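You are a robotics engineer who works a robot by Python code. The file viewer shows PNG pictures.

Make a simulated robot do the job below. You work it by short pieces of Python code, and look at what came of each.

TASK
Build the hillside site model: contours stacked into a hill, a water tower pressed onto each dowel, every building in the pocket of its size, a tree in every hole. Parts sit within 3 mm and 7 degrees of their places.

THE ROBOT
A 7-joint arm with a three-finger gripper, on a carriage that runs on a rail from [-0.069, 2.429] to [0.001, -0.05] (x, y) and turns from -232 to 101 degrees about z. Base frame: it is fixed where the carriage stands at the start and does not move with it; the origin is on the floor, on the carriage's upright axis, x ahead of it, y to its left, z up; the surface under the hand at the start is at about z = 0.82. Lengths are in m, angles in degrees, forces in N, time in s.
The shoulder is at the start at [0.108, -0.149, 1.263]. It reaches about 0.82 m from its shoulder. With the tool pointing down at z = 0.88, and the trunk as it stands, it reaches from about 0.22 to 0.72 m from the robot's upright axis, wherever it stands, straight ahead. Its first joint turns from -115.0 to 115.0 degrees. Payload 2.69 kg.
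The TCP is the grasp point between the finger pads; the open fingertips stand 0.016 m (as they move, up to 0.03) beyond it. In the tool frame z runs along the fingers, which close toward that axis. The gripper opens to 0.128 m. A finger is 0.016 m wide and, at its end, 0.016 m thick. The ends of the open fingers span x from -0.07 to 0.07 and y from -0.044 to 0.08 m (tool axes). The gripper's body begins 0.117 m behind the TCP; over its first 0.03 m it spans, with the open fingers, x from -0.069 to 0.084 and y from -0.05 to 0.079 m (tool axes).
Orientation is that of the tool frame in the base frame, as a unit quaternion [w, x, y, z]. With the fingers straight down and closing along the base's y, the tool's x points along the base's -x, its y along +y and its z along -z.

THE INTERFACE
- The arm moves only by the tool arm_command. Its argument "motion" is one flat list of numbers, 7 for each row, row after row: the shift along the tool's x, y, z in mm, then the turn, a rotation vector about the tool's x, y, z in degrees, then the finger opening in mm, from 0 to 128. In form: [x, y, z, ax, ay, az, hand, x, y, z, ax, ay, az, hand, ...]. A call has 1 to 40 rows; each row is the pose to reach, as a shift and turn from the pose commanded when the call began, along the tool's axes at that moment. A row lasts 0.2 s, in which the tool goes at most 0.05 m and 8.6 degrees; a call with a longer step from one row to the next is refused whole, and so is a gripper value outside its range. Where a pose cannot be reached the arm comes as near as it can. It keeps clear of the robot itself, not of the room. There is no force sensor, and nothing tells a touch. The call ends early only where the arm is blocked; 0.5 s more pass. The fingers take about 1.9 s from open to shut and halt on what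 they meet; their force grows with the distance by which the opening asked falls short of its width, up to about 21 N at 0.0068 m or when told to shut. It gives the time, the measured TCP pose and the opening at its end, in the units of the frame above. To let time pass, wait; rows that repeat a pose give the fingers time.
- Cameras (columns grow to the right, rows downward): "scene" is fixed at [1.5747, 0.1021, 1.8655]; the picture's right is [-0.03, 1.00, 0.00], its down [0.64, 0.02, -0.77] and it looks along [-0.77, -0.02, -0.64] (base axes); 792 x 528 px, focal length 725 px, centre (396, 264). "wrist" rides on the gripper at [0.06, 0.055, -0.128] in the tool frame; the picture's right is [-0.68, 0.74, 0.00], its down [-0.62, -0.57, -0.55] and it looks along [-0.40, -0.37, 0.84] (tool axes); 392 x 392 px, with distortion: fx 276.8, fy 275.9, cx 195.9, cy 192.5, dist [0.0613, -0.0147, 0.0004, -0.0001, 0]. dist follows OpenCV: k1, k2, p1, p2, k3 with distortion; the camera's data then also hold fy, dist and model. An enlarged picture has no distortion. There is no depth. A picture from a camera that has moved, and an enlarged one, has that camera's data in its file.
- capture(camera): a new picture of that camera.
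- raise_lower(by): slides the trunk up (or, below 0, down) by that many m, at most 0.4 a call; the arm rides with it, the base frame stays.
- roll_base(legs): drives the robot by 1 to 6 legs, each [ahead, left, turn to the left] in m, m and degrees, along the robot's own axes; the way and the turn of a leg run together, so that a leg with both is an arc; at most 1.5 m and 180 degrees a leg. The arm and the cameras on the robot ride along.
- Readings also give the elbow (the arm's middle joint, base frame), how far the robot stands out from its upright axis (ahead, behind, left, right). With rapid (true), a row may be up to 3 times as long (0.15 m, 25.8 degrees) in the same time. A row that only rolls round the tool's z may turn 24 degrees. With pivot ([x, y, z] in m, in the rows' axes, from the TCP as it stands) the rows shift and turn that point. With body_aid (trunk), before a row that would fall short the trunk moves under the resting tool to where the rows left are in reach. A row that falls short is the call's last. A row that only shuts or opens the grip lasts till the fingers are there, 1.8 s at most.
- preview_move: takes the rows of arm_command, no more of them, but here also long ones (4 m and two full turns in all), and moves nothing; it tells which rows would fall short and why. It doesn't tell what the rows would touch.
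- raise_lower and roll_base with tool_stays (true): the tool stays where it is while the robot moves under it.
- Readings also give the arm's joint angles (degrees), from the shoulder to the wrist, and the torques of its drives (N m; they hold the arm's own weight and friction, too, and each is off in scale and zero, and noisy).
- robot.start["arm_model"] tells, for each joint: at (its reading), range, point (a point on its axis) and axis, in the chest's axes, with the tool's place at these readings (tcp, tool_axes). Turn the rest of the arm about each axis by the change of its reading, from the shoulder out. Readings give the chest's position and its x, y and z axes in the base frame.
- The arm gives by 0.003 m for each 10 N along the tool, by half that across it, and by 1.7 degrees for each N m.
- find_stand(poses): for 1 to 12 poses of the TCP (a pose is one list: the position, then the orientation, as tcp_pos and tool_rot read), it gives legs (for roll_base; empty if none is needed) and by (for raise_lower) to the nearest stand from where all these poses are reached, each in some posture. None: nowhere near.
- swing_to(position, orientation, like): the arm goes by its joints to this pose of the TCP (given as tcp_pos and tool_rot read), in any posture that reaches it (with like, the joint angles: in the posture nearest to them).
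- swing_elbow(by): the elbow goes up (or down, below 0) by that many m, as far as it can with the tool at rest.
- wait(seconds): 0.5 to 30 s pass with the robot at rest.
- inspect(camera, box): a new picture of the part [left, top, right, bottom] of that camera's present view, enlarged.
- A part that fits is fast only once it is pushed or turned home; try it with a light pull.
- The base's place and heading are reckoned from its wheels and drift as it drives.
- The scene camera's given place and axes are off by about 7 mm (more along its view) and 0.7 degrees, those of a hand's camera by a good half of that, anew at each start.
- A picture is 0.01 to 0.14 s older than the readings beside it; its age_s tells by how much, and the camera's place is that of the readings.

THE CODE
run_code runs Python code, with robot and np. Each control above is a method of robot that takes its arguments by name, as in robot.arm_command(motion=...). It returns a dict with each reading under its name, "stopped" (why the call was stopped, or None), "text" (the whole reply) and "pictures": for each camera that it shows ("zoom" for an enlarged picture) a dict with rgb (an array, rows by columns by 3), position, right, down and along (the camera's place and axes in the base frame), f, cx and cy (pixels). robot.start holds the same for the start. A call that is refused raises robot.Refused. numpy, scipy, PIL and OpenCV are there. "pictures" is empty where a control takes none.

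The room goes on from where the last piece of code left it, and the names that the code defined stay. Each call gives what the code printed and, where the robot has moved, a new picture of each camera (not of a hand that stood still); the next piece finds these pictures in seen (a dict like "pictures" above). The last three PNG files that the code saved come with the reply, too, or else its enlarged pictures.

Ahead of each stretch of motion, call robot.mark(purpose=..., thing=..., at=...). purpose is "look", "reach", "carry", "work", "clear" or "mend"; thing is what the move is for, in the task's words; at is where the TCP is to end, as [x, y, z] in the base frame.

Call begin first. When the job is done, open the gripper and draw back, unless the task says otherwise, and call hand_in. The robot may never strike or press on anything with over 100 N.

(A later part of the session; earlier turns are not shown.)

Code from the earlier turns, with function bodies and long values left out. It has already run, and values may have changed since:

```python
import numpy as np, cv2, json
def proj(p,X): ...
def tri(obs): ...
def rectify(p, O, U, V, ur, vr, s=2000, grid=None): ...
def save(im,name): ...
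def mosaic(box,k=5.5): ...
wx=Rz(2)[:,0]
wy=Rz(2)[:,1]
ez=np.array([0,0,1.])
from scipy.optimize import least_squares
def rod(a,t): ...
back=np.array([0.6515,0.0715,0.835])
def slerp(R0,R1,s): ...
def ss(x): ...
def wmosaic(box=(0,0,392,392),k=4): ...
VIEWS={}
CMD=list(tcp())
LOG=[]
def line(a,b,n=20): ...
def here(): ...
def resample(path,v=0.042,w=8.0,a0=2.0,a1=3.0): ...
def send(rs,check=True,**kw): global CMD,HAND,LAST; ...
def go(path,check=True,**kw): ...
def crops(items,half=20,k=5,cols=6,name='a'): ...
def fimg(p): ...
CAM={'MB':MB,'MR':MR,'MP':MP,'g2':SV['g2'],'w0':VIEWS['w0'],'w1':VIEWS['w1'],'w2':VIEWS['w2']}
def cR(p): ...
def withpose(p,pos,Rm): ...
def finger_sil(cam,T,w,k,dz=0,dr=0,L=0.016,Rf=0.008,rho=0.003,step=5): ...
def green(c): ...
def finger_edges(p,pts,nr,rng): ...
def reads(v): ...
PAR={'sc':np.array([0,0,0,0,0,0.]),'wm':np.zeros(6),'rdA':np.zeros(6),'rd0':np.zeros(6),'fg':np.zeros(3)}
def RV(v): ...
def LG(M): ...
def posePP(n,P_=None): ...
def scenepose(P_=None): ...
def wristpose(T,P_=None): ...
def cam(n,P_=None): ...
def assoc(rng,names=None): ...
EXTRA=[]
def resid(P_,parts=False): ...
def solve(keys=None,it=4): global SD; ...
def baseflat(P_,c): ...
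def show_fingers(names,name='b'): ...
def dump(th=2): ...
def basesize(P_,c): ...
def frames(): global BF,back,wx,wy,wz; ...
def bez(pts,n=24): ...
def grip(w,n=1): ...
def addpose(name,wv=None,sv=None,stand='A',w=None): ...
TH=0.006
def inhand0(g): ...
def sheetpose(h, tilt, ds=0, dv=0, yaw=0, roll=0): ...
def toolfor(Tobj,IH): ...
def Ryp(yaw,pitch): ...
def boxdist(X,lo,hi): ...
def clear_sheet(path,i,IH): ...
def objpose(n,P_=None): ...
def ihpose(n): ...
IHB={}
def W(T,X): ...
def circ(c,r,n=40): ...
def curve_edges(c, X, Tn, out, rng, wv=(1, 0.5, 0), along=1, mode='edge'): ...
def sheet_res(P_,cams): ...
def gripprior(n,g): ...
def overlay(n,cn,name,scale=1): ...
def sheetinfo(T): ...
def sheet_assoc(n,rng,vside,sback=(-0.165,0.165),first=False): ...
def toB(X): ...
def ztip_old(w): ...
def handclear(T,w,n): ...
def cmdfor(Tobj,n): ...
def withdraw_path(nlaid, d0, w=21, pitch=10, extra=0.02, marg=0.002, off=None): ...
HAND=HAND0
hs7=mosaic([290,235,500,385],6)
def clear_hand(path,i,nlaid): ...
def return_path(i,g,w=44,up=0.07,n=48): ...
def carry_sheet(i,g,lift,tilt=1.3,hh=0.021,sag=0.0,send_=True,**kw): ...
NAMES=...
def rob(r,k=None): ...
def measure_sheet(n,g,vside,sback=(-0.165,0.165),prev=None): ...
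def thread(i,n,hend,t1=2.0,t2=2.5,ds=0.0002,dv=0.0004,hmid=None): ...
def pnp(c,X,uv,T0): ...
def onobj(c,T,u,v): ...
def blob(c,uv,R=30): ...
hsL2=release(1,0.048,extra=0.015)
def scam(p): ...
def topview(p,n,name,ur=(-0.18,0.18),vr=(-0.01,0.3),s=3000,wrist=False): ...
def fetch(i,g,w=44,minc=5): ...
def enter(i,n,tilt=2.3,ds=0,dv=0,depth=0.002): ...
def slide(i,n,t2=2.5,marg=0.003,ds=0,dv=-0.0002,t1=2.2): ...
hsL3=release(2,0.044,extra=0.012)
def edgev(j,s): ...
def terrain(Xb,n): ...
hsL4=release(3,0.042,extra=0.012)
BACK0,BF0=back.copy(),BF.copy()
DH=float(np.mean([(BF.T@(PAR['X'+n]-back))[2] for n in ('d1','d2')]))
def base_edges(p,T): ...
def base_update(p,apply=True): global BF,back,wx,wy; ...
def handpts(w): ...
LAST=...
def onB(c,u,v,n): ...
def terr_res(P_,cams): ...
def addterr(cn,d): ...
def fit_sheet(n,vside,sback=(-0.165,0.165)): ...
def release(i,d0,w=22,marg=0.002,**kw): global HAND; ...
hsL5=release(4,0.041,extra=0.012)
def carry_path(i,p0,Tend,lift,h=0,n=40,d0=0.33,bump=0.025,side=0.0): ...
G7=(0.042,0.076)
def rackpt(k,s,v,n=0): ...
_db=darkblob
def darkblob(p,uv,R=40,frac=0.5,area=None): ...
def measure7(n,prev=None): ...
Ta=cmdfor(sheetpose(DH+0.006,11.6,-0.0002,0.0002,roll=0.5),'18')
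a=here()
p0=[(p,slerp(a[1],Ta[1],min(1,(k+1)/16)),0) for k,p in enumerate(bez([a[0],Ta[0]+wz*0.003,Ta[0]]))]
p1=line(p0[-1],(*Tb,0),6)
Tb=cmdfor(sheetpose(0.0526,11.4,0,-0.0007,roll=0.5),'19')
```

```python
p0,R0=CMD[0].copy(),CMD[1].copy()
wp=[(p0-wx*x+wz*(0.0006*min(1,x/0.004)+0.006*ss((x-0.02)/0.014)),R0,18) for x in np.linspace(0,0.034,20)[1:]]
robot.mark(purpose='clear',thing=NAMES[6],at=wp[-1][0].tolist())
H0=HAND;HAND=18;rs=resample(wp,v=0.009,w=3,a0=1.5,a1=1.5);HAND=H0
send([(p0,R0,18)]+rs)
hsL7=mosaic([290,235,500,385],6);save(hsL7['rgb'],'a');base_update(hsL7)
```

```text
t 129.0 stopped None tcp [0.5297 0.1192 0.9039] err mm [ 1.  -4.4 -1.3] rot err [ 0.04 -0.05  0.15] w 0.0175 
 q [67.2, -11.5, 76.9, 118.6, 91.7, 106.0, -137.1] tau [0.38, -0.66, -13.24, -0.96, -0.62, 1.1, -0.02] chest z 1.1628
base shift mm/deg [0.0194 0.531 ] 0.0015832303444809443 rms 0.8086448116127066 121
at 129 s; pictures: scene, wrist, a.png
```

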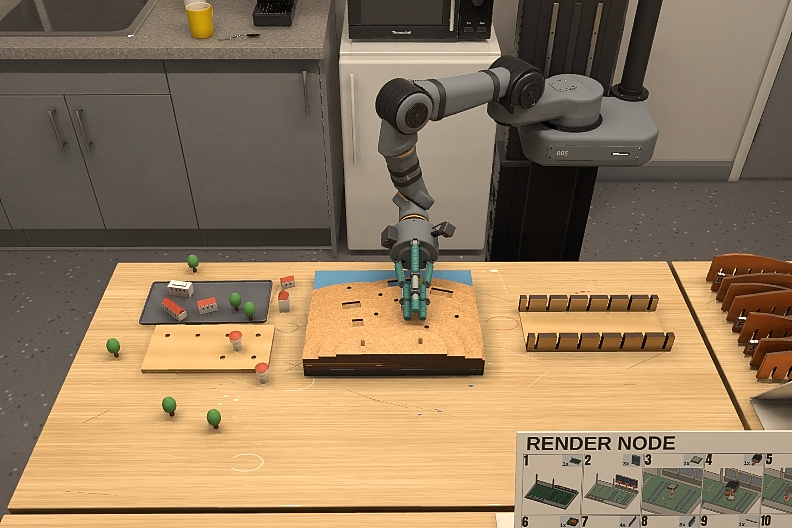

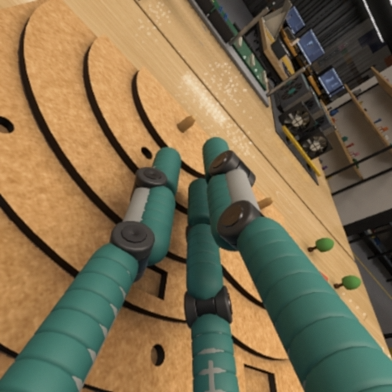

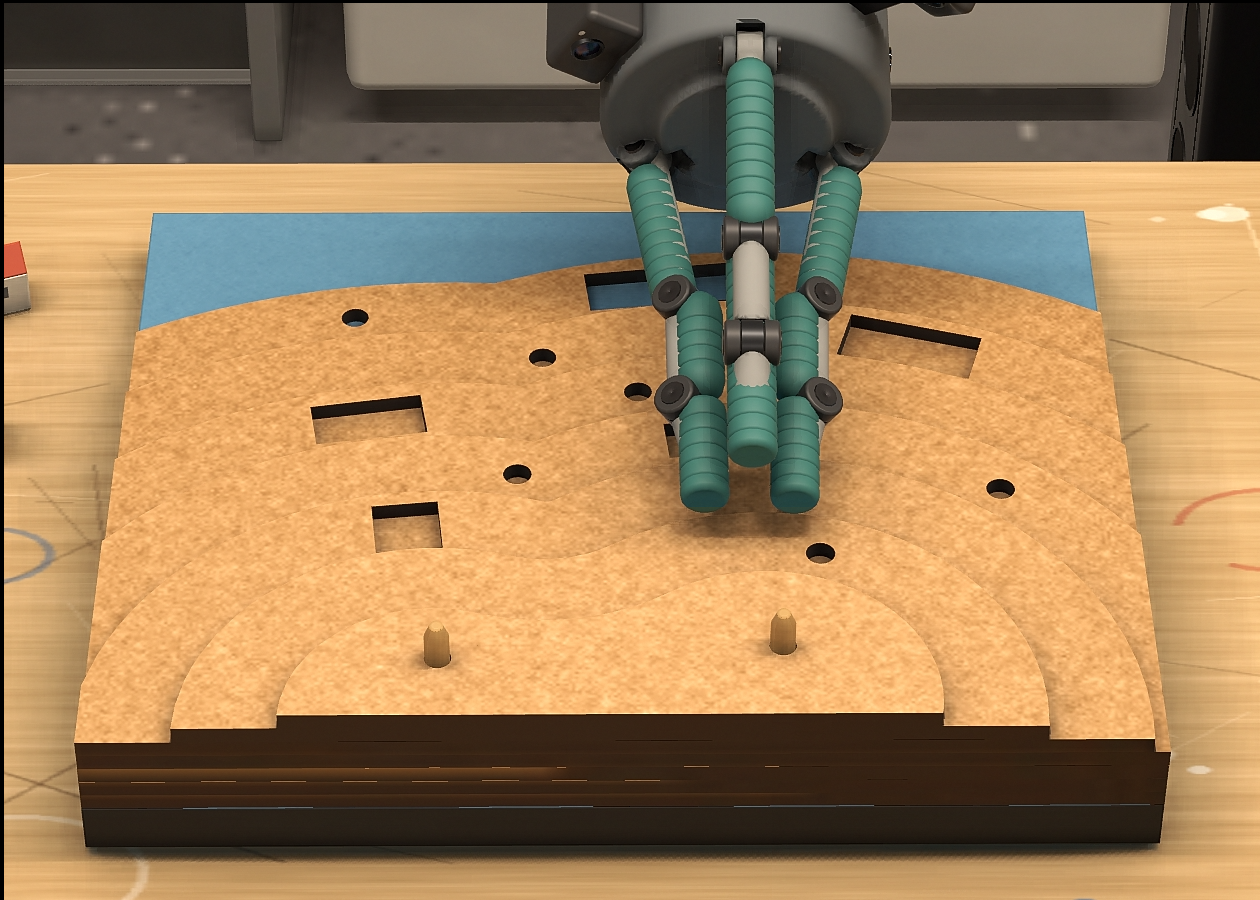

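```python
MP2=mosaic([95,245,310,440],6);CAM['MP2']=MP2
save(MP2['rgb'],'a')
v=CAM['w0']['rgb'];save(cv2.resize(v[90:790,320:1040],None,fx=1.7,fy=1.7,interpolation=cv2.INTER_CUBIC),'b')
```

```text
at 129 s; pictures: a.png, b.png
```

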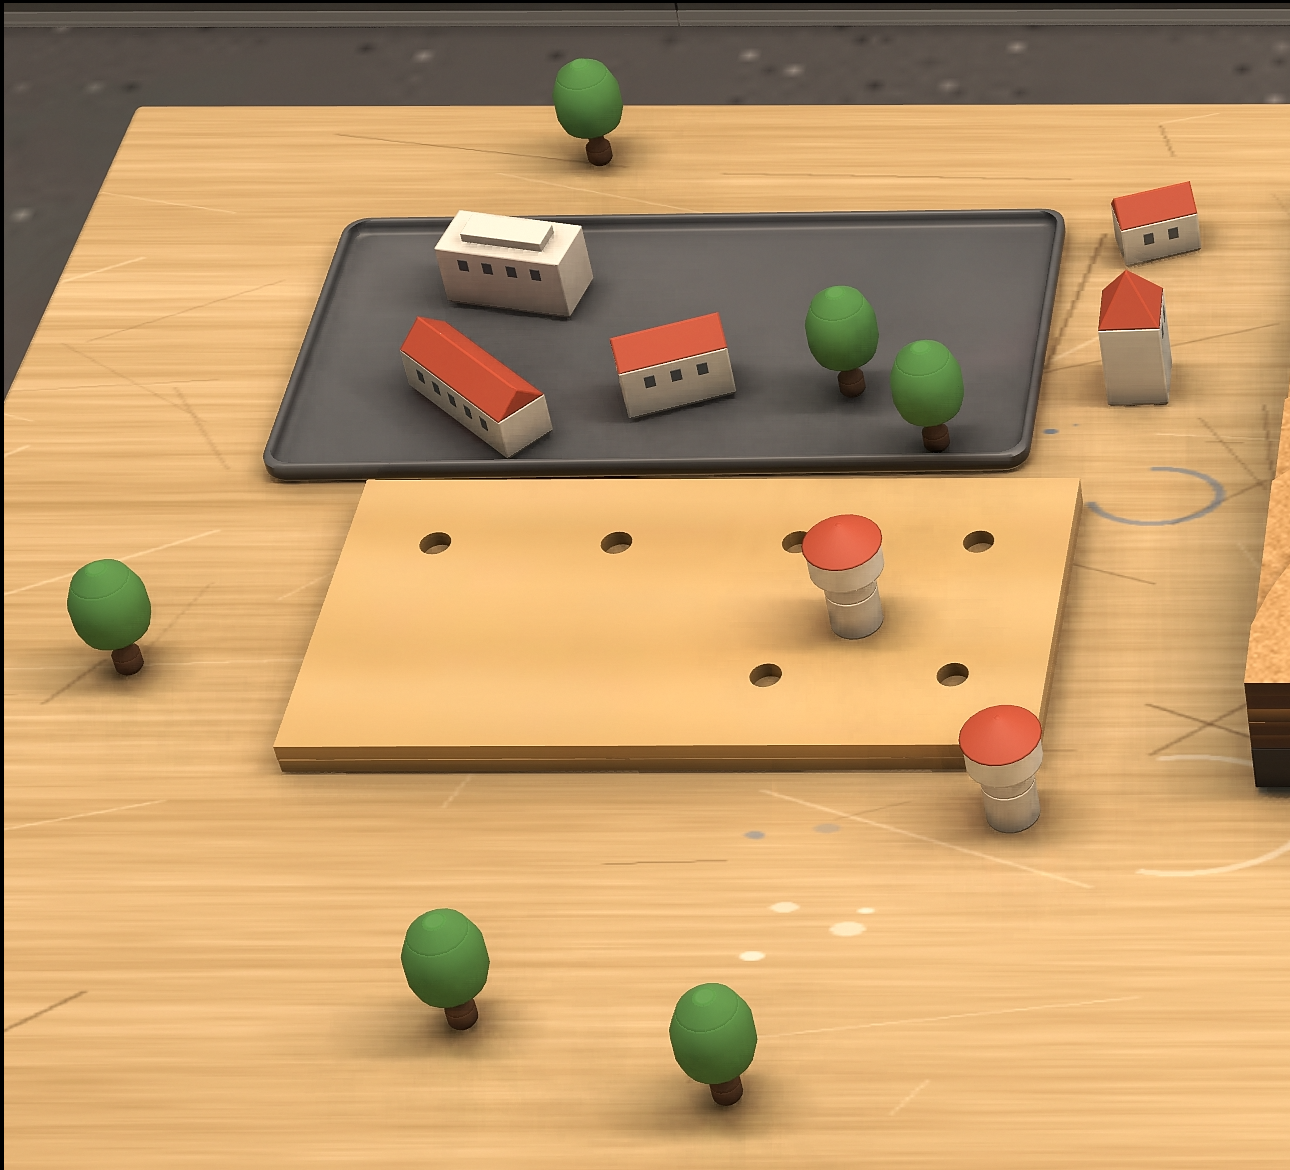

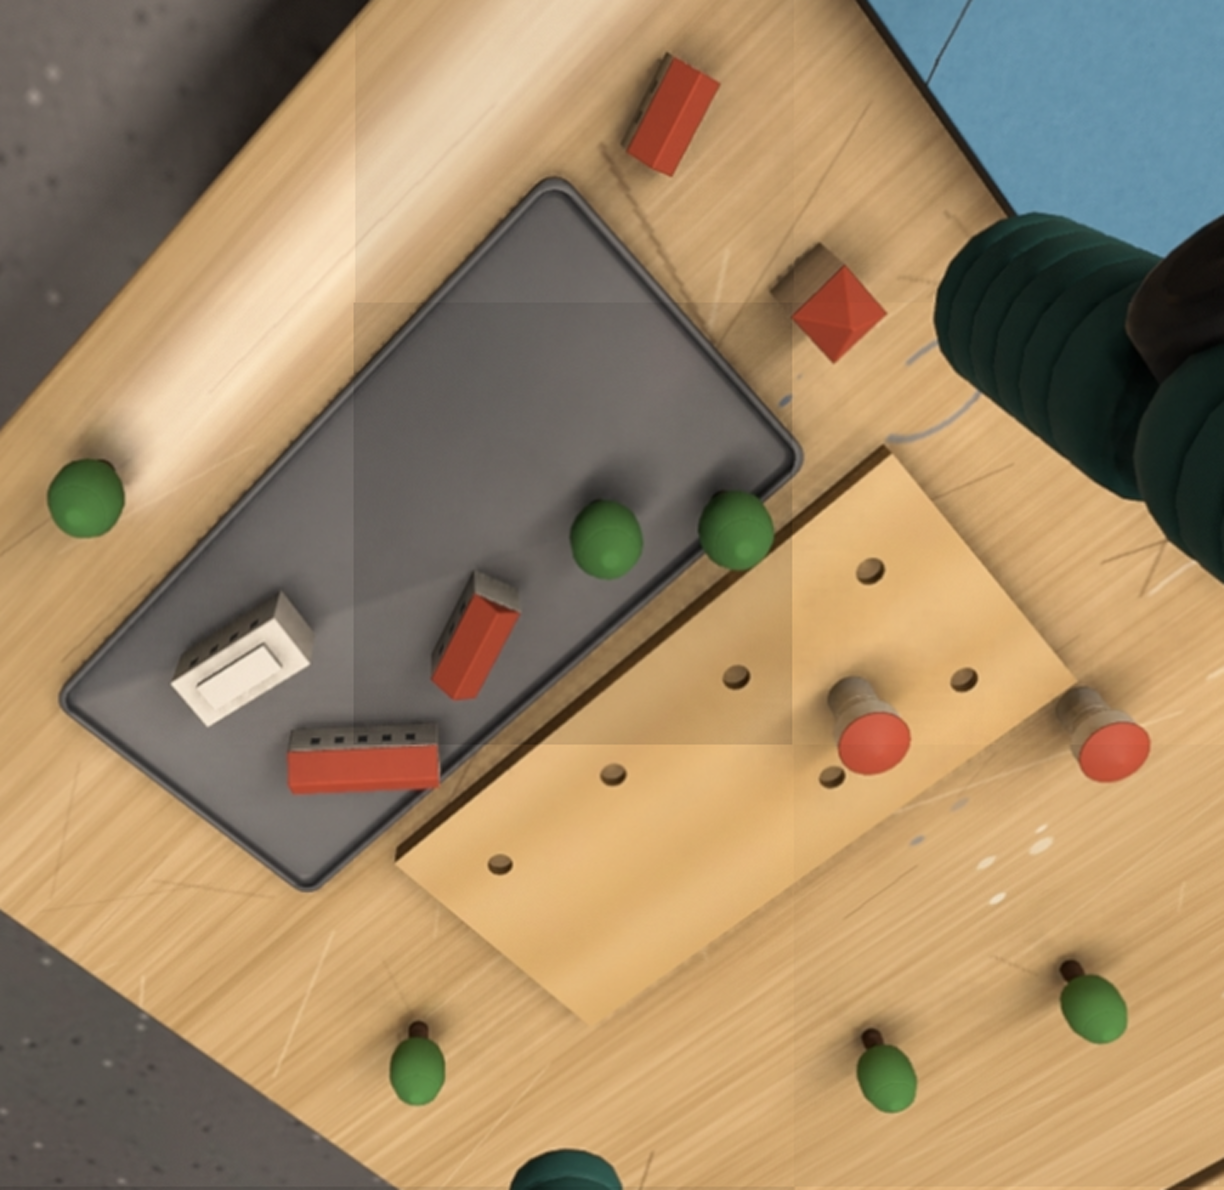

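```python
cs=scam(MP2);c0_=cam('w0');c1_=cam('w1')
def colblob(p,uv,kind,R=70):
    x0,y0=max(0,int(uv[0]-R)),max(0,int(uv[1]-R));g=p['rgb'][y0:y0+2*R,x0:x0+2*R].astype(float)
    m=(g[...,1]>g[...,0]*1.15)&(g[...,1]>g[...,2]*1.3) if kind=='g' else (g[...,0]>g[...,1]*1.75)&(g[...,0]>90)
    n,lab,st,ce=cv2.connectedComponentsWithStats(m.astype(np.uint8));c=[i for i in range(1,n) if st[i,4]>80]
    i=min(c,key=lambda i:np.linalg.norm(ce[i]+[x0,y0]-uv));return ce[i]+[x0+.5,y0+.5],st[i]
f0=lambda u,v:(u/1.7+320,v/1.7+90)
TREES={}
for nm,a,b in [('edge',(588,98),(86,498)),('tray1',(842,328),(606,539)),('tray2',(927,383),(736,530)),('right',(109,605),(417,1070)),('far1',(445,958),(886,1078)),('far2',(713,1033),(1094,1008))]:
    A,sa=colblob(MP2,a,'g');B_,sb=colblob(CAM['w0'],f0(*b),'g',40);X,e=tri([(cs,*A),(c0_,*B_)]);TREES[nm]=X
    d=(X-cs['position'])@cs['along'];print(nm,X,toB(X)[0]*1000,e,'crown w,h mm',sa[2]*d/cs['f']*1000,sa[3]*d/cs['f']*1000)
TOW={}
for nm,a,b in [('A',(842,543),(874,743)),('B',(1000,735),(1114,752))]:
    A,sa=colblob(MP2,a,'r');B_,sb=colblob(CAM['w0'],f0(*b),'r',40);X,e=tri([(cs,*A),(c0_,*B_)]);TOW[nm]=X
    d=(X-cs['position'])@cs['along'];print(nm,X,toB(X)[0]*1000,e,'roof w',sa[2]*d/cs['f']*1000)
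print('holder top',toB(PAR['Xh2'])*1000)
# side elevations
def elev(c,X,name=None,r=0.025,z0=-0.022,z1=0.045,s=9000):
    d=X-c['position'];d[2]=0;d/=np.linalg.norm(d);u=np.cross(d,ez)
    O=np.r_[X[:2],back[2]];return rectify(c,O,u,ez,(-r,r),(z0,z1),s,0.005)
w7=VIEWS['w7'];T7=LOG[5][0] if False else None
for k,(C,r) in enumerate(LOG[:9]):print(k,C[0],r['time_s'])
```

```text
edge [ 0.3412 -0.3657  0.8491] [-440.9335  310.8868    9.9888] [0.0, 0.0] crown w,h mm 26.051756137589717 29.354091422636298
tray1 [ 0.4675 -0.2474  0.8529] [-326.0612  181.4831   13.3883] [0.0001, 0.0001] crown w,h mm 25.4336282421181 29.558000389488598
tray2 [ 0.4941 -0.2134  0.8529] [-292.795   153.9918   13.2257] [0.0001, 0.0001] crown w,h mm 25.07915103096191 29.146040387334114
right [ 0.5999 -0.4591  0.8488] [-541.2537   54.8748    9.7011] [0.0001, 0.0001] crown w,h mm 26.357948758299692 28.608017554739913
far1 [ 0.7409 -0.3136  0.849 ] [-399.567   -90.0637    9.3401] [0.0, 0.0] crown w,h mm 25.756651418478423 29.013239528860755
far2 [ 0.7668 -0.2284  0.849 ] [-315.1143 -118.2675    9.1551] [0.0001, 0.0001] crown w,h mm 25.045570010536256 28.831528267942904
A [ 0.5846 -0.223   0.8677] [-304.7752   63.7105   27.9326] [0.0001, 0.0001] roof w 25.979923422709913
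B [ 0.655  -0.162   0.8558] [-245.7116   -8.2945   15.8212] [0.0001, 0.0001] roof w 25.717968422634126
holder top [[-270.2932   99.6159   -7.926 ]]
0 [0.5095 0.5521 1.15  ] 8.9
1 [0.5054 0.571  1.0576] 10.6
2 [0.5054 0.571  1.0576] 11.5
3 [0.4125 0.0787 0.9437] 18.0
4 [0.4142 0.0777 0.8991] 19.7
5 [0.4133 0.0787 0.8623] 21.5
6 [0.3323 0.0765 0.862 ] 24.2
7 [0.5096 0.4874 1.037 ] 30.6
8 [0.4332 0.0804 0.9178] 36.9
at 129 s; pictures: none, as the robot has not moved
```

```python
c7=withpose(w7,*wristpose(LOG[6][0]))
ims=[elev(c7,X) for X in (TOW['A'],TOW['B'],TREES['tray1'])]
ims2=[elev(cs,X,z0=-0.03,z1=0.05) for X in (TOW['B'],TREES['far2'],TREES['tray2'])]
save(np.vstack([np.hstack(ims),np.hstack(ims2)]),'a')
crops([('',MP2,*x) for x in [(515,265),(477,385),(673,365),(1156,222),(1135,337)]],half=90,k=3,cols=3,name='b')
```

```text
at 129 s; pictures: a.png, b.png
```

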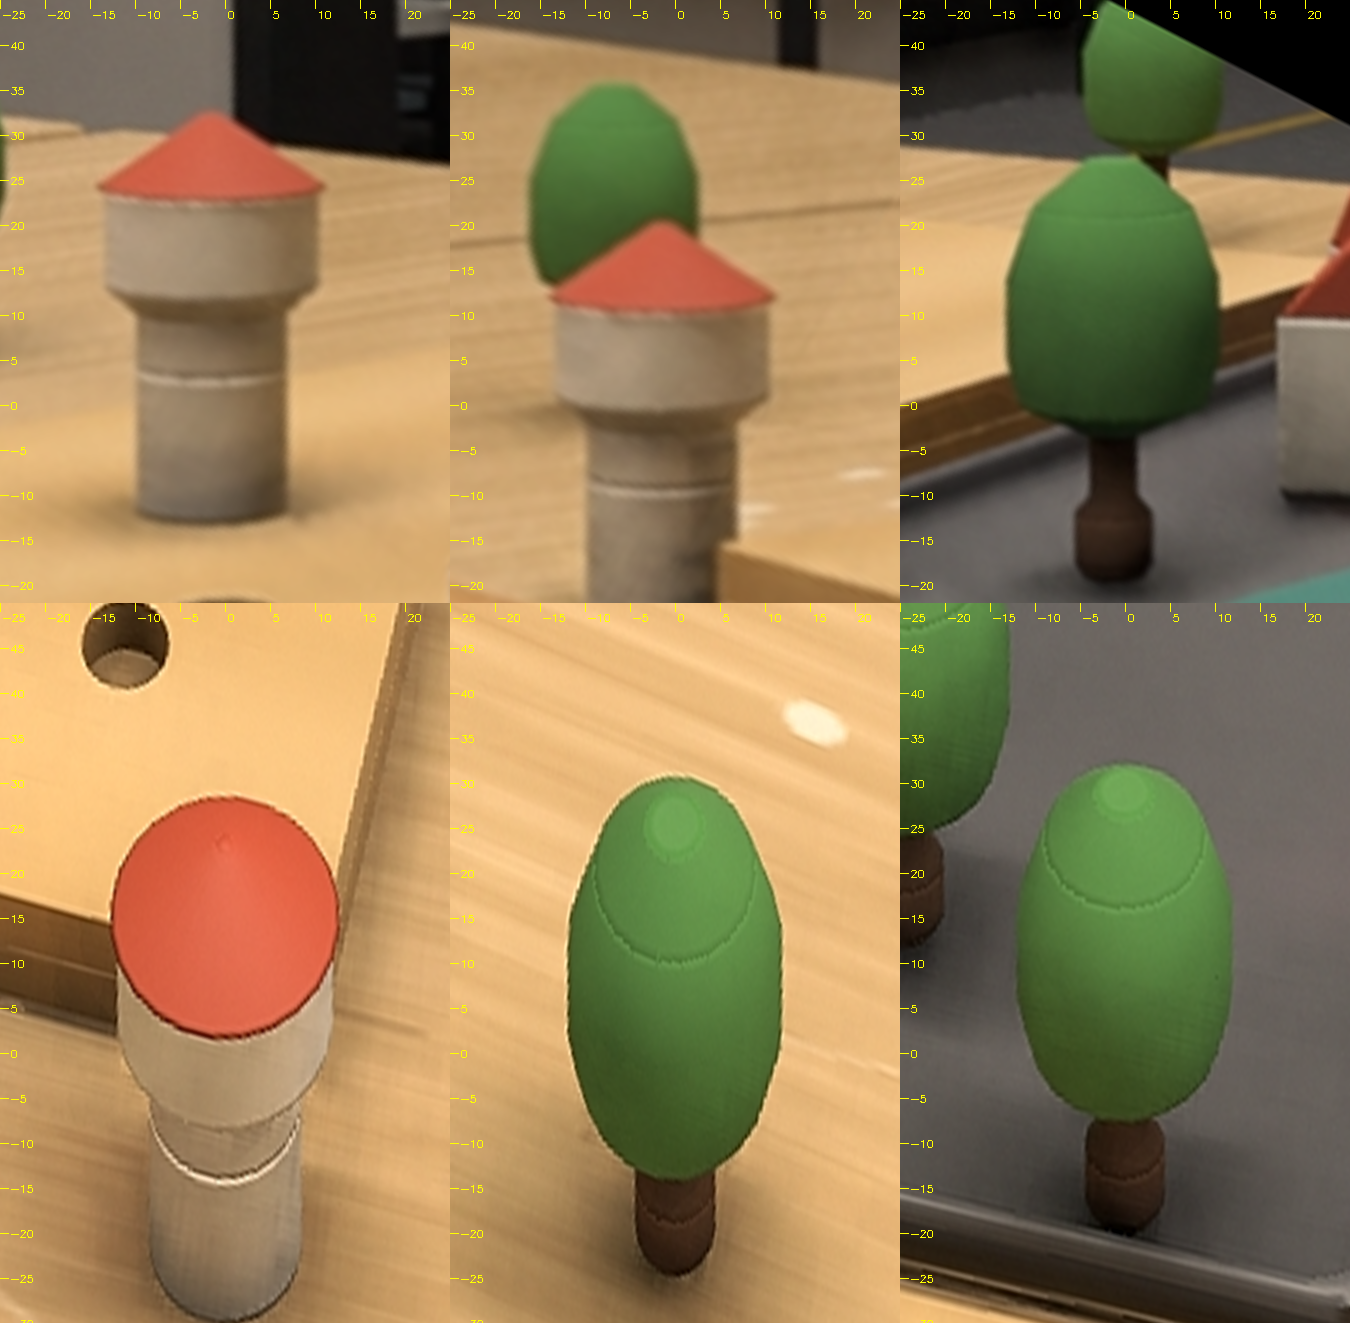

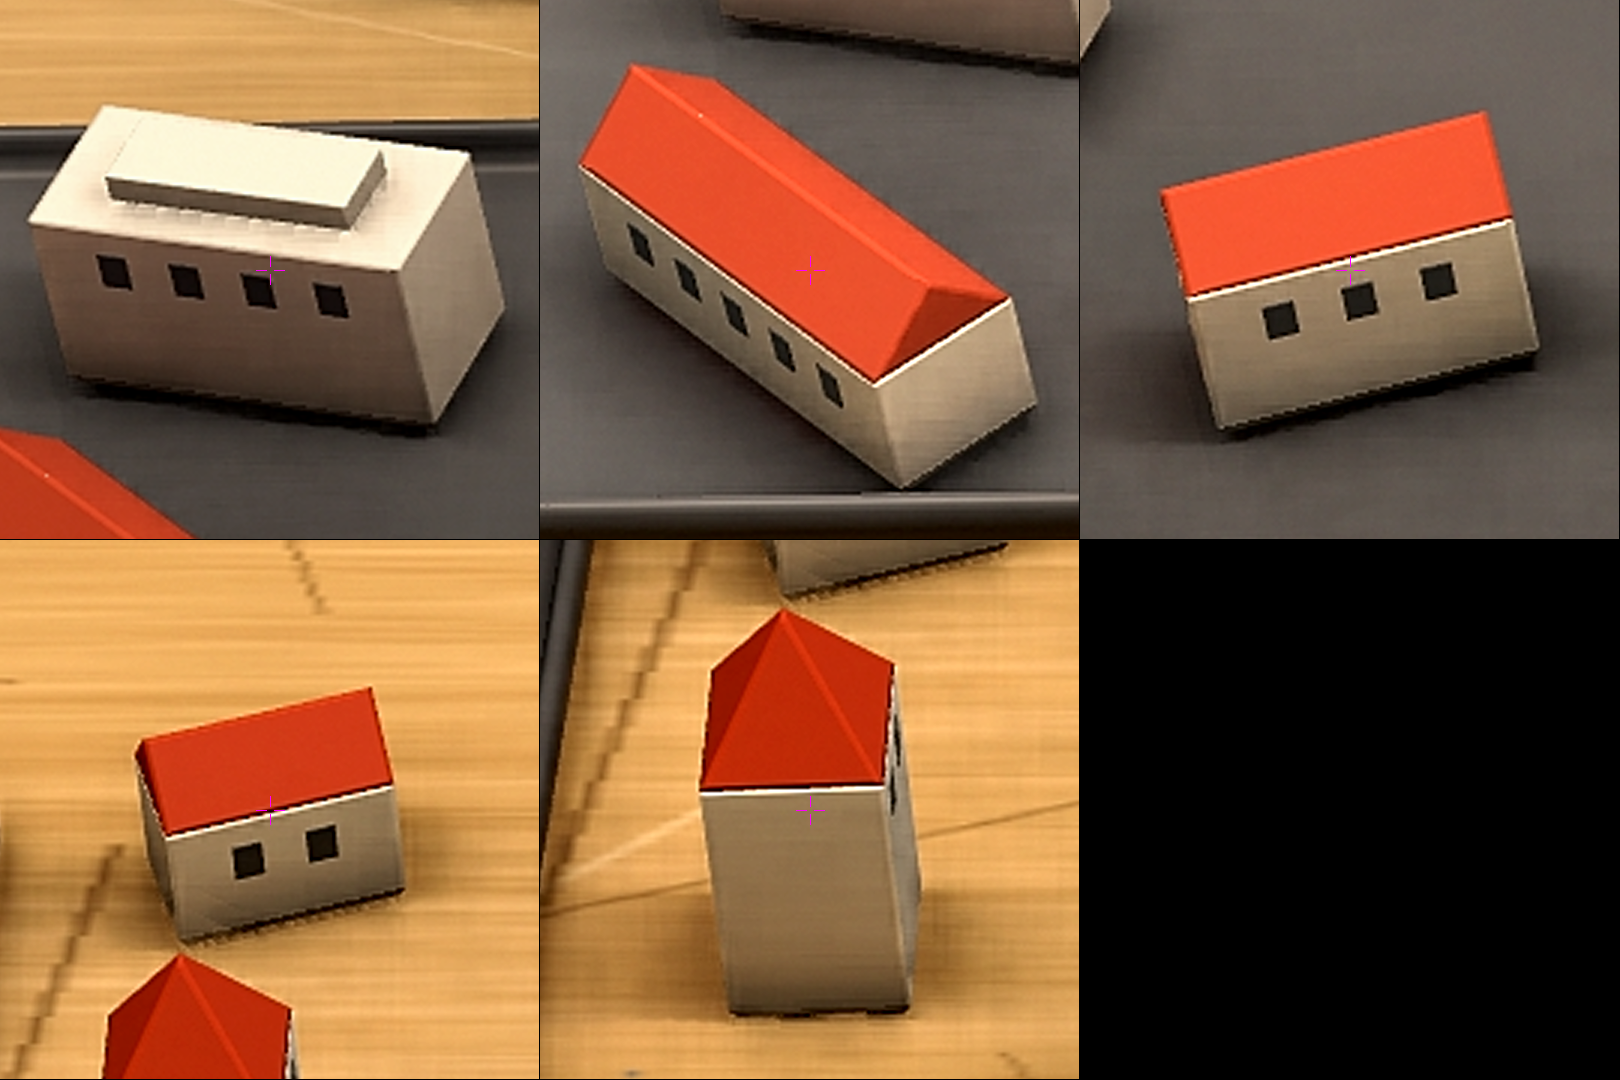

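```python
def Rdown(psi,tilt=0,az=0):
    y=np.cos(np.radians(psi))*wx+np.sin(np.radians(psi))*wy;z=-wz;Rm=np.stack([np.cross(y,z),y,z],1)
    d=np.cos(np.radians(az))*wx+np.sin(np.radians(az))*wy
    return rod(np.cross(d,wz),np.radians(tilt))@Rm
print(Rdown(180)-Ryp(90,0))
tgt=np.array([0.56,0.262,0.985]);a=here();n=30
path=[(p,slerp(a[1],Rdown(180),(k+1)/n),a[2]+(40-a[2])*ss((k+1)/n)) for k,p in enumerate(bez([a[0],a[0]+wz*0.06-wx*0.005,tgt],n))]
rs=resample(path,v=0.042,w=8,a0=2,a1=2);cl=clear_hand(rs,7,7);print(cl.T[1:])
assert cl.min()>=8
robot.mark(purpose='reach',thing='first water tower',at=[0.585,-0.223,0.885])
if send(rs):
    r0=LAST;LAST=robot.roll_base(legs=[[0.0105,-0.515,0]]);print(LAST['text'])
    w20=wmosaic((0,0,392,392),3);save(w20['rgb'],'a');HILL=mosaic([290,255,500,385],6);save(HILL['rgb'],'b')
```

```text
[[ 0.0552 -1.9992 -0.0005]
 [-1.9992 -0.0552 -0.0005]
 [-0.0056 -0.0024 -0.    ]]
[[ 48  50  49  49  48  47  48  49  50  52  56  60  65  71  75  76  78  80  83  87  92  98 106 113 115]
 [  8  11  14  17  20  23  27  31  36  38  40  42  44  47  50  53  56  59  63  67  71  75  79  83  84]]
t 134.4 stopped None tcp [0.5609 0.2596 0.9827] err mm [ 0.9 -2.4 -2.3] rot err [-0.31 -0.28  0.07] w 0.0391 
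 q [56.6, -45.3, 41.9, 79.7, -18.8, 68.2, -121.0] tau [0.02, -0.85, -15.09, -5.38, -0.18, -0.09, 0.02] chest z 1.1648
time_s: 137.7
tcp_pos: [0.5769, -0.2514, 0.9825]
tool_rot: [-0.001, 0.715, -0.699, 0.002]
gripper_width: 0.0391
joint angles: [56.6, -45.3, 42.0, 79.6, -18.8, 68.3, -121.1]
joint torques: [0.29, -0.79, -15.04, -5.56, -0.1, 0.0, -0.07]
elbow: [0.3616, -0.21, 1.3549]
trunk travel left (down, up): [-0.782, 0.208]
robot x, y, heading: [0.003, -0.0337, 0.1]
stands out: [0.629, 0.218, 2.68, 0.301]
chest position: [0.0009, -0.037, 1.1651]
chest axes: [[1.0, 0.0038, 0.0], [-0.0038, 1.0, 0.0002], [0.0, -0.0002, 1.0]]
at 138 s; pictures: scene, wrist, a.png, b.png
```

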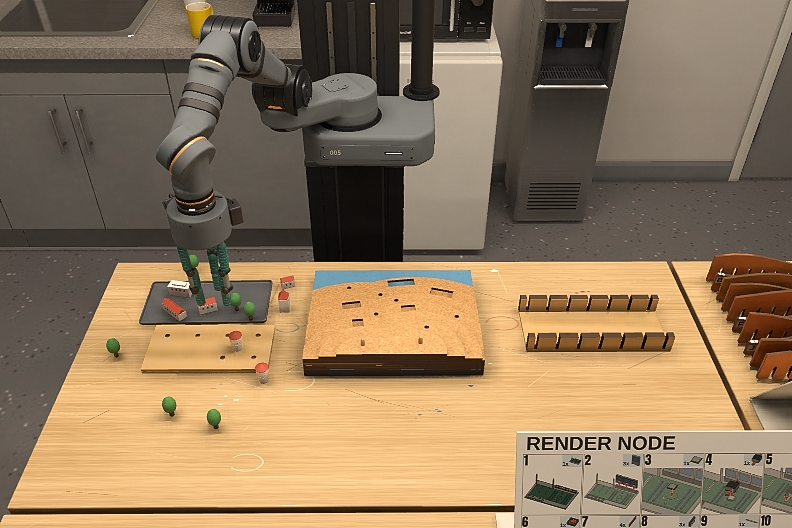

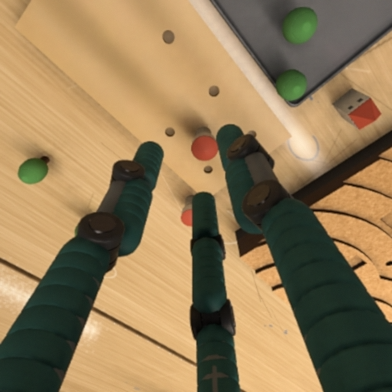

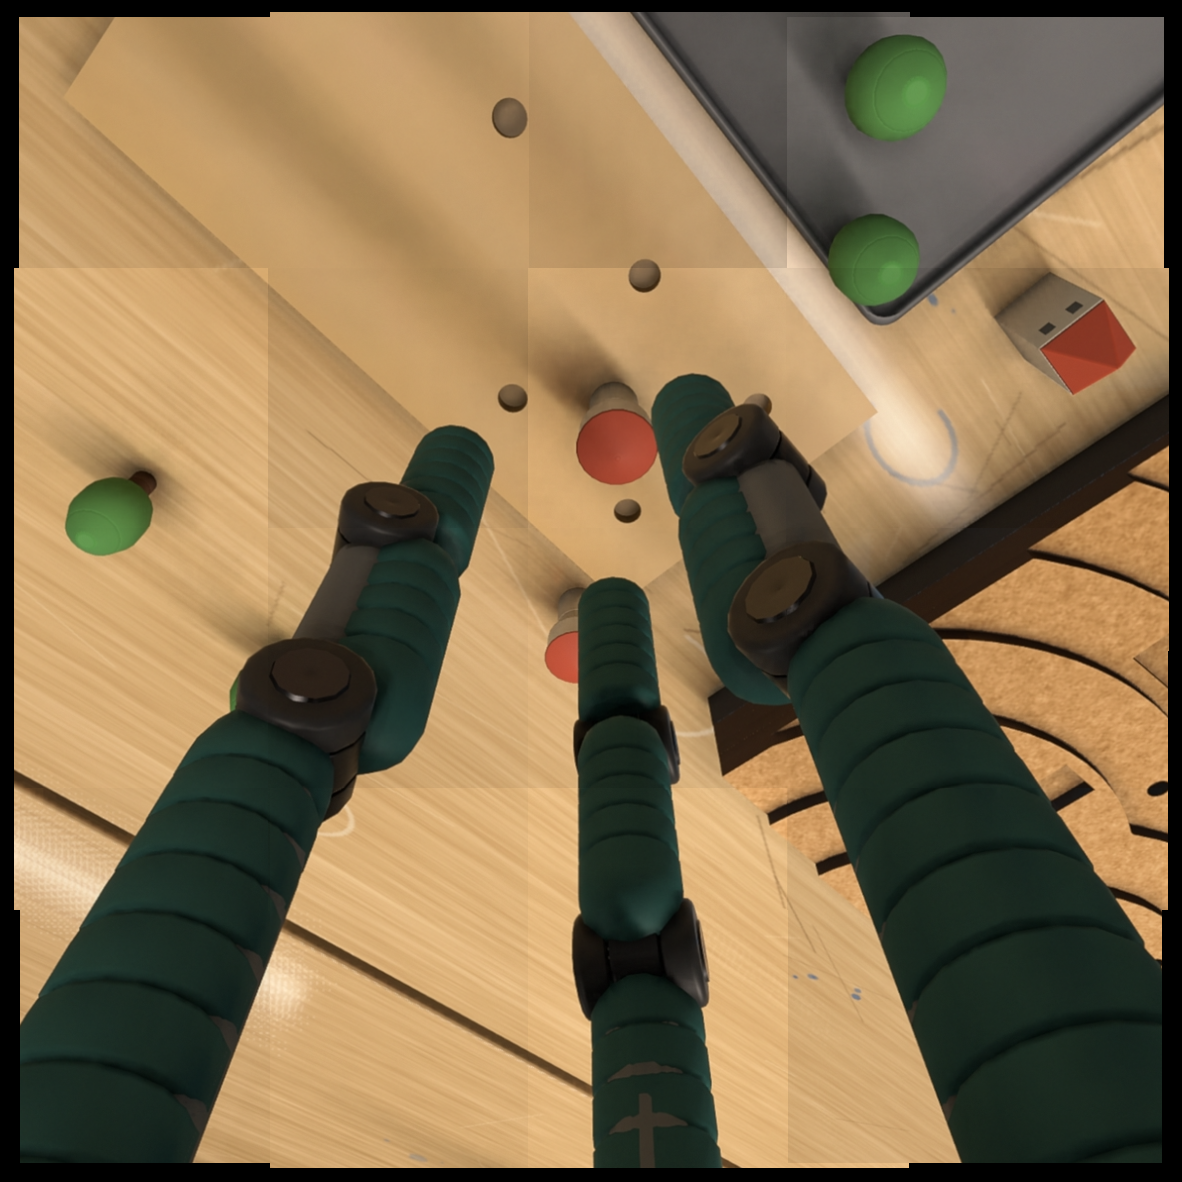

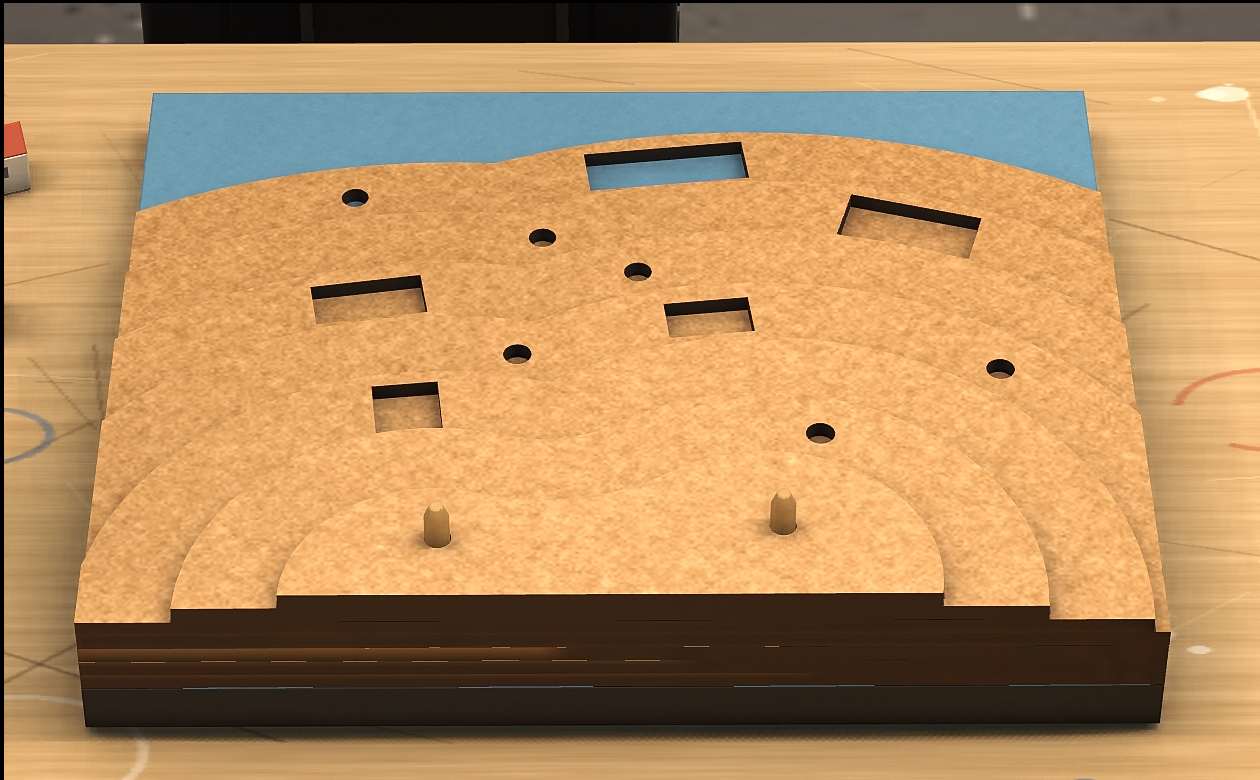

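```python
base_update(HILL);ch=scam(HILL);fimg(HILL);ch['_f']=HILL['_f']
def fromB(X): return np.atleast_2d(X)@BF.T+back
HOLES={}
for nm,uv,k in [('T1',(355,198),1),('T2',(542,237),2),('T3',(637,272),3),('T4a',(517,354),4),('T4b',(1000,369),4),('T6',(820,433),6)]:
    c=onB(ch,*uv,k*TH);r=0.0046
    for rng in (3,2):
        U=circ((0,0),1.0,48);q,nr,w=curve_edges(ch,fromB(c+U*r),np.cross(ez,U)@BF.T,U@BF.T,rng,None,along=0)
        Pp=np.array([onB(ch,*x,k*TH) for x in q])[w>5]
        s=least_squares(lambda x:np.hypot(Pp[:,0]-x[0],Pp[:,1]-x[1])-x[2],np.r_[c[:2],r],loss='soft_l1',f_scale=1e-4);c=np.r_[s.x[:2],k*TH];r=s.x[2]
    HOLES[nm]=c;print(nm,np.round(c*1000,2),round(r*1000,2),len(Pp),round(s.fun.std()*1000,2))
POCK={}
def rectpts(x,n,m=12):
    cs_,cv,L,Wd,a=x;u=np.array([np.cos(a),np.sin(a),0]);v=np.array([-np.sin(a),np.cos(a),0]);c=np.array([cs_,cv,n]);X=[];T=[];O=[]
    t=np.linspace(-0.85,0.85,m)[:,None]
    for o,tt,ho,ht in [(v,u,Wd,L),(u,v,L,Wd),(-v,u,Wd,L),(-u,v,L,Wd)]:
        X.append(c+o*ho/2+t*tt*ht/2);T.append(np.tile(tt,(m,1)));O.append(np.tile(o,(m,1)))
    return np.vstack(X),np.vstack(T),np.vstack(O)
its=[]
for nm,k,cor in [('P1',1,[(584,155),(742,142.5),(749,177),(590.5,190)]),('P2',2,[(851,195),(981,218.5),(969,258),(837.5,233.5)]),('P3',3,[(310.5,287),(420,275.5),(427,311),(317,323.5)]),('P4',4,[(664,304),(748,297),(754.5,330),(669,337)]),('P5',5,[(371.5,386.5),(437.5,382),(442.5,427.5),(376.5,432)])]:
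    C=np.array([onB(ch,*x,k*TH) for x in cor]);d=(C[1]-C[0]+C[2]-C[3])/2;e=(C[0]-C[3]+C[1]-C[2])/2
    x=np.r_[C.mean(0)[:2],np.linalg.norm(d),np.linalg.norm(e),np.arctan2(d[1],d[0])];x0=x.copy()
    X,T,O=rectpts(x,k*TH);q,nr,w=curve_edges(ch,fromB(X),T@BF.T,O@BF.T,1.75,None,along=3);ok=w>2.5
    s=least_squares(lambda x:np.r_[(((proj(ch,fromB(rectpts(x,k*TH)[0]))-q)*nr).sum(1)*np.minimum(1,w/15))[ok],(x-x0)[:4]/0.001],x,loss='soft_l1',f_scale=0.3,x_scale=[1e-3]*4+[1e-2])
    POCK[nm]=(s.x,k*TH);print(nm,np.round(s.x[:4]*1000,2),np.degrees(s.x[4]).round(2),'clicks',np.round(x0[:4]*1000,2),np.degrees(x0[4]).round(2),ok.reshape(4,-1).sum(1))
    im=HILL['rgb'].copy();its.append((nm,HILL,*np.mean(cor,0)))
crops(its,half=90,k=3,cols=3)
```

```text
base shift mm/deg [0.0826 0.5696] 0.012586440291004896 rms 0.5586170977456899 125
T1 [-93.49 225.56   6.  ] 4.69 48 0.05
T2 [-27.06 197.56  12.  ] 4.68 48 0.04
T3 [  5.86 173.26  18.  ] 4.69 48 0.06
T4a [-34.68 126.32  24.  ] 4.7 48 0.04
T4b [125.74 118.52  24.  ] 4.7 48 0.03
T6 [63.94 76.26 36.  ] 4.69 48 0.04
P1 [ 16.53 242.22  56.74  19.51] 6.84 clicks [ 16.62 242.2   56.84  18.98] 6.74 [12 12 12 12]
P2 [100.82 203.21  46.76  21.15] -15.95 clicks [100.73 203.05  46.64  21.09] -15.84 [12 12 12 12]
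P3 [-85.67 159.89  37.73  18.58] 9.0 clicks [-85.68 159.99  37.48  18.24] 8.94 [12 12 12 12]
P4 [ 29.48 144.01  28.72  16.6 ] 6.59 clicks [ 29.47 144.2   28.75  16.32] 6.62 [12 12 12 12]
P5 [-70.2   95.34  21.78  21.3 ] 6.07 clicks [-70.17  95.25  21.56  21.38] 5.32 [12 12 12 12]
at 138 s; pictures: a.png
```

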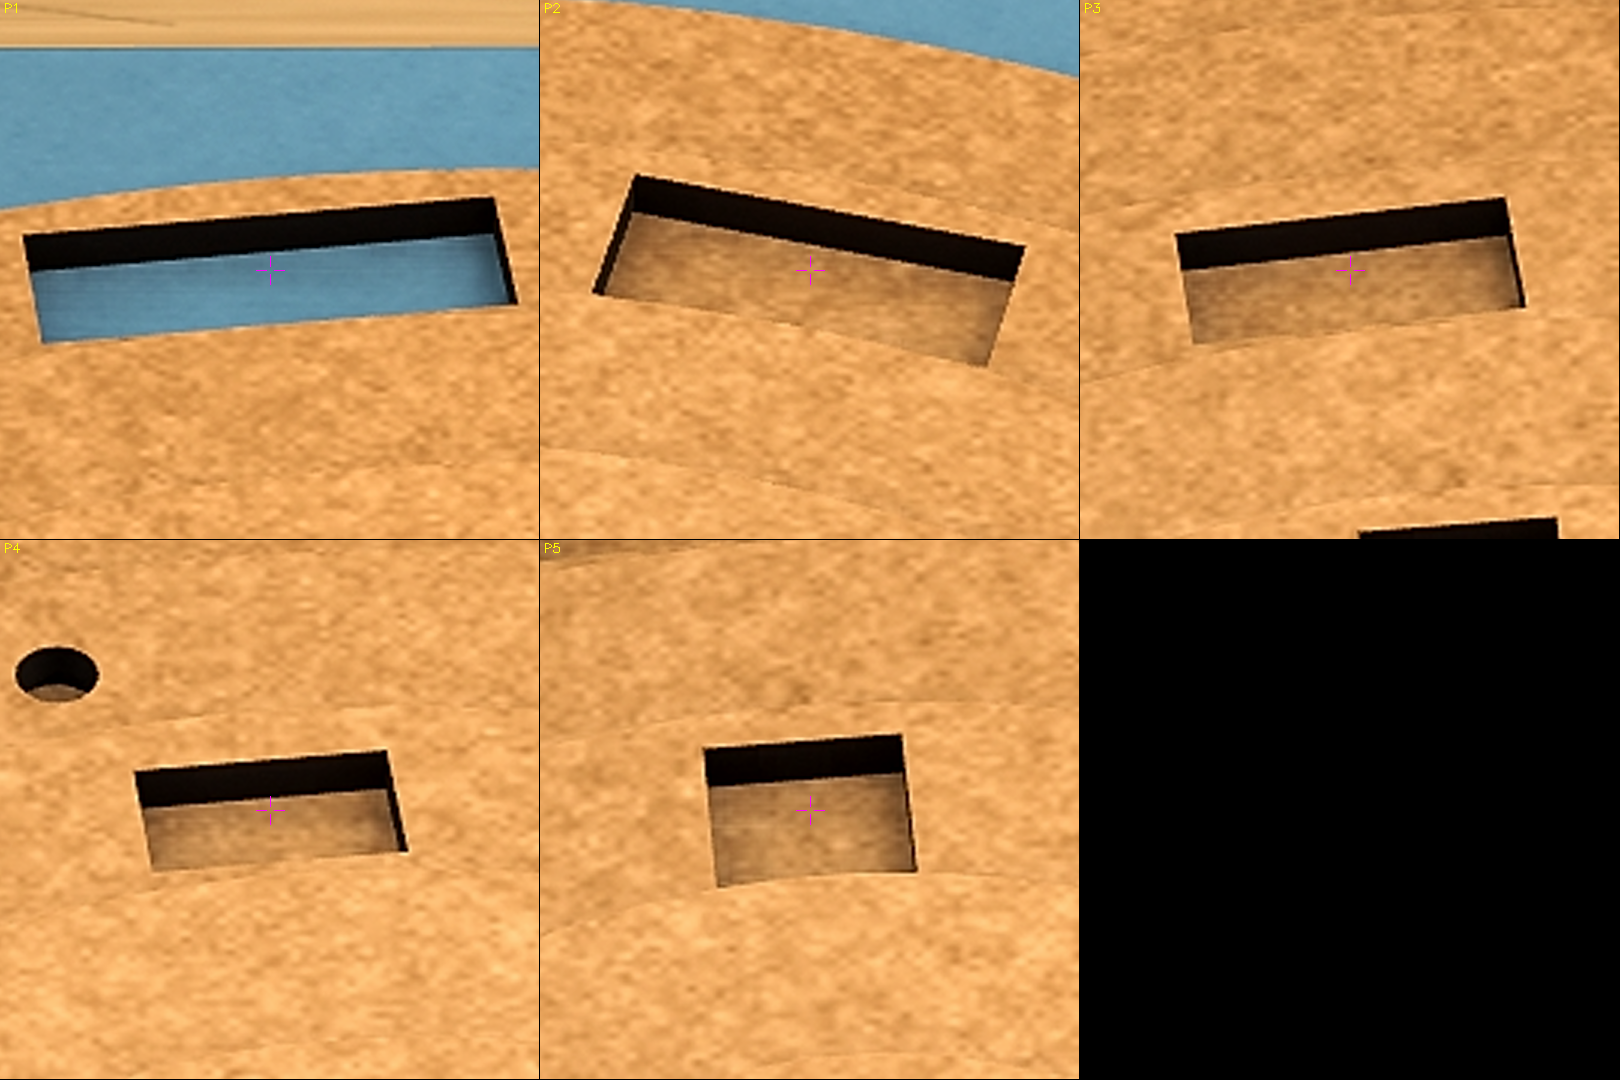

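```python
for nm,p,T in [('P1',hs7,(BACK0,BF0)),('P2',hsL2,(BACK0,BF0)),('P3',hsL3,(BACK0,BF0)),('P4',hsL4,(back,BF)),('P5',hsL5,(back,BF))]:
    fimg(p);c=scam(p);x,n=POCK[nm];x=x.copy();x[3]=x[2]-round((x[2]-x[3]-0.0003)*1000)/1000;x[1]-=(x[3]-POCK[nm][0][3])/2
    for rng in (2.5,1.75):
        X,Tn,O=rectpts(x,n,20);q,nr,w=curve_edges(c,W(T,X),Tn@BF.T,O@BF.T,rng,None,along=4);ok=w>2.5
        s=least_squares(lambda x:(((proj(c,W(T,rectpts(x,n,20)[0]))-q)*nr).sum(1)*np.minimum(1,w/12))[ok],x,loss='soft_l1',f_scale=0.3,x_scale=[1e-3]*4+[1e-2]);x=s.x
    print(nm,np.round(x[:4]*1000,2),np.degrees(x[4]).round(2),ok.reshape(4,-1).sum(1));POCK[nm+'x']=(x,n)
# buildings: corners (sx,sy,level) level 0 floor, 1 eave, 2 ridge
def cr(c,x,y,i): 
    return (c[0]+((x-(i%3)*540)-270)/3,c[1]+((y-(i//3)*540)-270)/3)
CC=[(515,265),(477,385),(673,365),(1156,222),(1135,337)]
BC={'flat':(0,-0.016,[((-1,-1,1),(29,222)),((1,-1,1),(399,271)),((1,1,1),(470,153)),((-1,1,1),(104,105)),((1,-1,0),(432,425)),((1,1,0),(505,304)),((-1,-1,0),(70,377))],[((-1,1,1),(172,683)),((-1,-1,1),(209,726)),((1,-1,1),(311,664)),((1,1,1),(275,619))]),
 'long':(1,-0.016,[((-1,-1,1),(581,165)),((1,-1,1),(876,386)),((1,1,1),(1009,299)),((-1,0,2),(632,65)),((1,0,2),(929,286)),((1,-1,0),(902,488)),((1,1,0),(1036,403)),((-1,-1,0),(606,270))],[((-1,1,1),(289,752)),((1,1,1),(438,744))]),
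 'mid':(2,-0.016,[((-1,-1,1),(1187,299)),((1,-1,1),(1513,219)),((-1,0,2),(1163,189)),((1,0,2),(1486,112)),((-1,-1,0),(1220,430)),((1,-1,0),(1538,348))],[((1,1,1),(475,595)),((1,-1,1),(520,611)),((-1,1,1),(432,683)),((-1,-1,1),(477,697))]),
 'small':(3,-0.020,[((-1,-1,1),(167,837)),((1,-1,1),(394,785)),((-1,0,2),(144,740)),((1,0,2),(371,687)),((-1,-1,0),(182,940)),((1,-1,0),(404,889)),((-1,1,1),(135,754))],[((1,1,1),(673,56)),((1,-1,1),(720,84)),((-1,-1,1),(671,177)),((-1,1,1),(626,149))]),
 'church':(4,-0.020,[((-1,-1,1),(700,791)),((1,-1,1),(884,786)),((1,1,1),(894,664)),((-1,1,1),(711,671)),((0,0,2),(784,608)),((-1,-1,0),(730,1013)),((1,-1,0),(910,1008))],[((1,1,1),(843,264)),((1,-1,1),(887,313)),((-1,-1,1),(835,363)),((-1,1,1),(792,316))])}
BLD={}
def bcorner(x,k):
    u=np.array([np.cos(x[3]),np.sin(x[3]),0]);v=np.cross(ez,u)
    return x[:3]+u*k[0]*x[4]/2+v*k[1]*x[5]/2+ez*[0,x[6],x[7]][k[2]]
for nm,(i,n0,sc_,w_) in BC.items():
    uv=np.array([cr(CC[i],*b,i) for a,b in sc_]);uw=np.array([f0(*b) for a,b in w_]);c=onB(cs,*CC[i],-0.005)
    x=np.r_[c[:2],n0,0,.04,.02,.018,.025]
    f=lambda x:np.r_[(proj(cs,fromB([bcorner(x,a) for a,b in sc_]))-uv).ravel()/0.6,(proj(c0_,fromB([bcorner(x,a) for a,b in w_]))-uw).ravel()/0.8,(x[7]-0.025)/1]
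    s=least_squares(f,x,x_scale=[1e-3]*3+[1e-2]+[1e-3]*4);BLD[nm]=s.x;print(nm,np.round(s.x[:3]*1000,1),np.degrees(s.x[3]).round(1),np.round(s.x[4:]*1000,1),s.fun.std().round(2))
```

```text
P1 [ 16.51 242.34  56.73  19.7 ] 6.91 [20 20 20 20]
P2 [100.79 203.12  46.78  21.72] -15.98 [20 20 20 20]
P3 [-85.63 160.02  37.77  18.67] 9.05 [20 20 20 20]
P4 [ 29.46 143.95  28.72  16.71] 6.55 [20 20 20 20]
P5 [-70.18  95.14  21.81  21.71] 6.19 [20 20 20 20]
flat [-452.5  233.   -13.7] -10.9 [45.8 21.4 24.2 25. ] 0.51
long [-453.   171.8  -13.8] -41.1 [56.  18.6 16.2 25.2] 0.53
mid [-386.6  181.   -14.1] 21.4 [36.8 17.2 20.5 29.8] 0.82
small [-229.   262.   -18.5] 19.8 [27.6 16.2 16.5 25.4] 0.44
church [-227.4  187.9  -18.7] 2.9 [20.8 20.8 34.8 53.1] 0.56
at 138 s; pictures: none, as the robot has not moved
```

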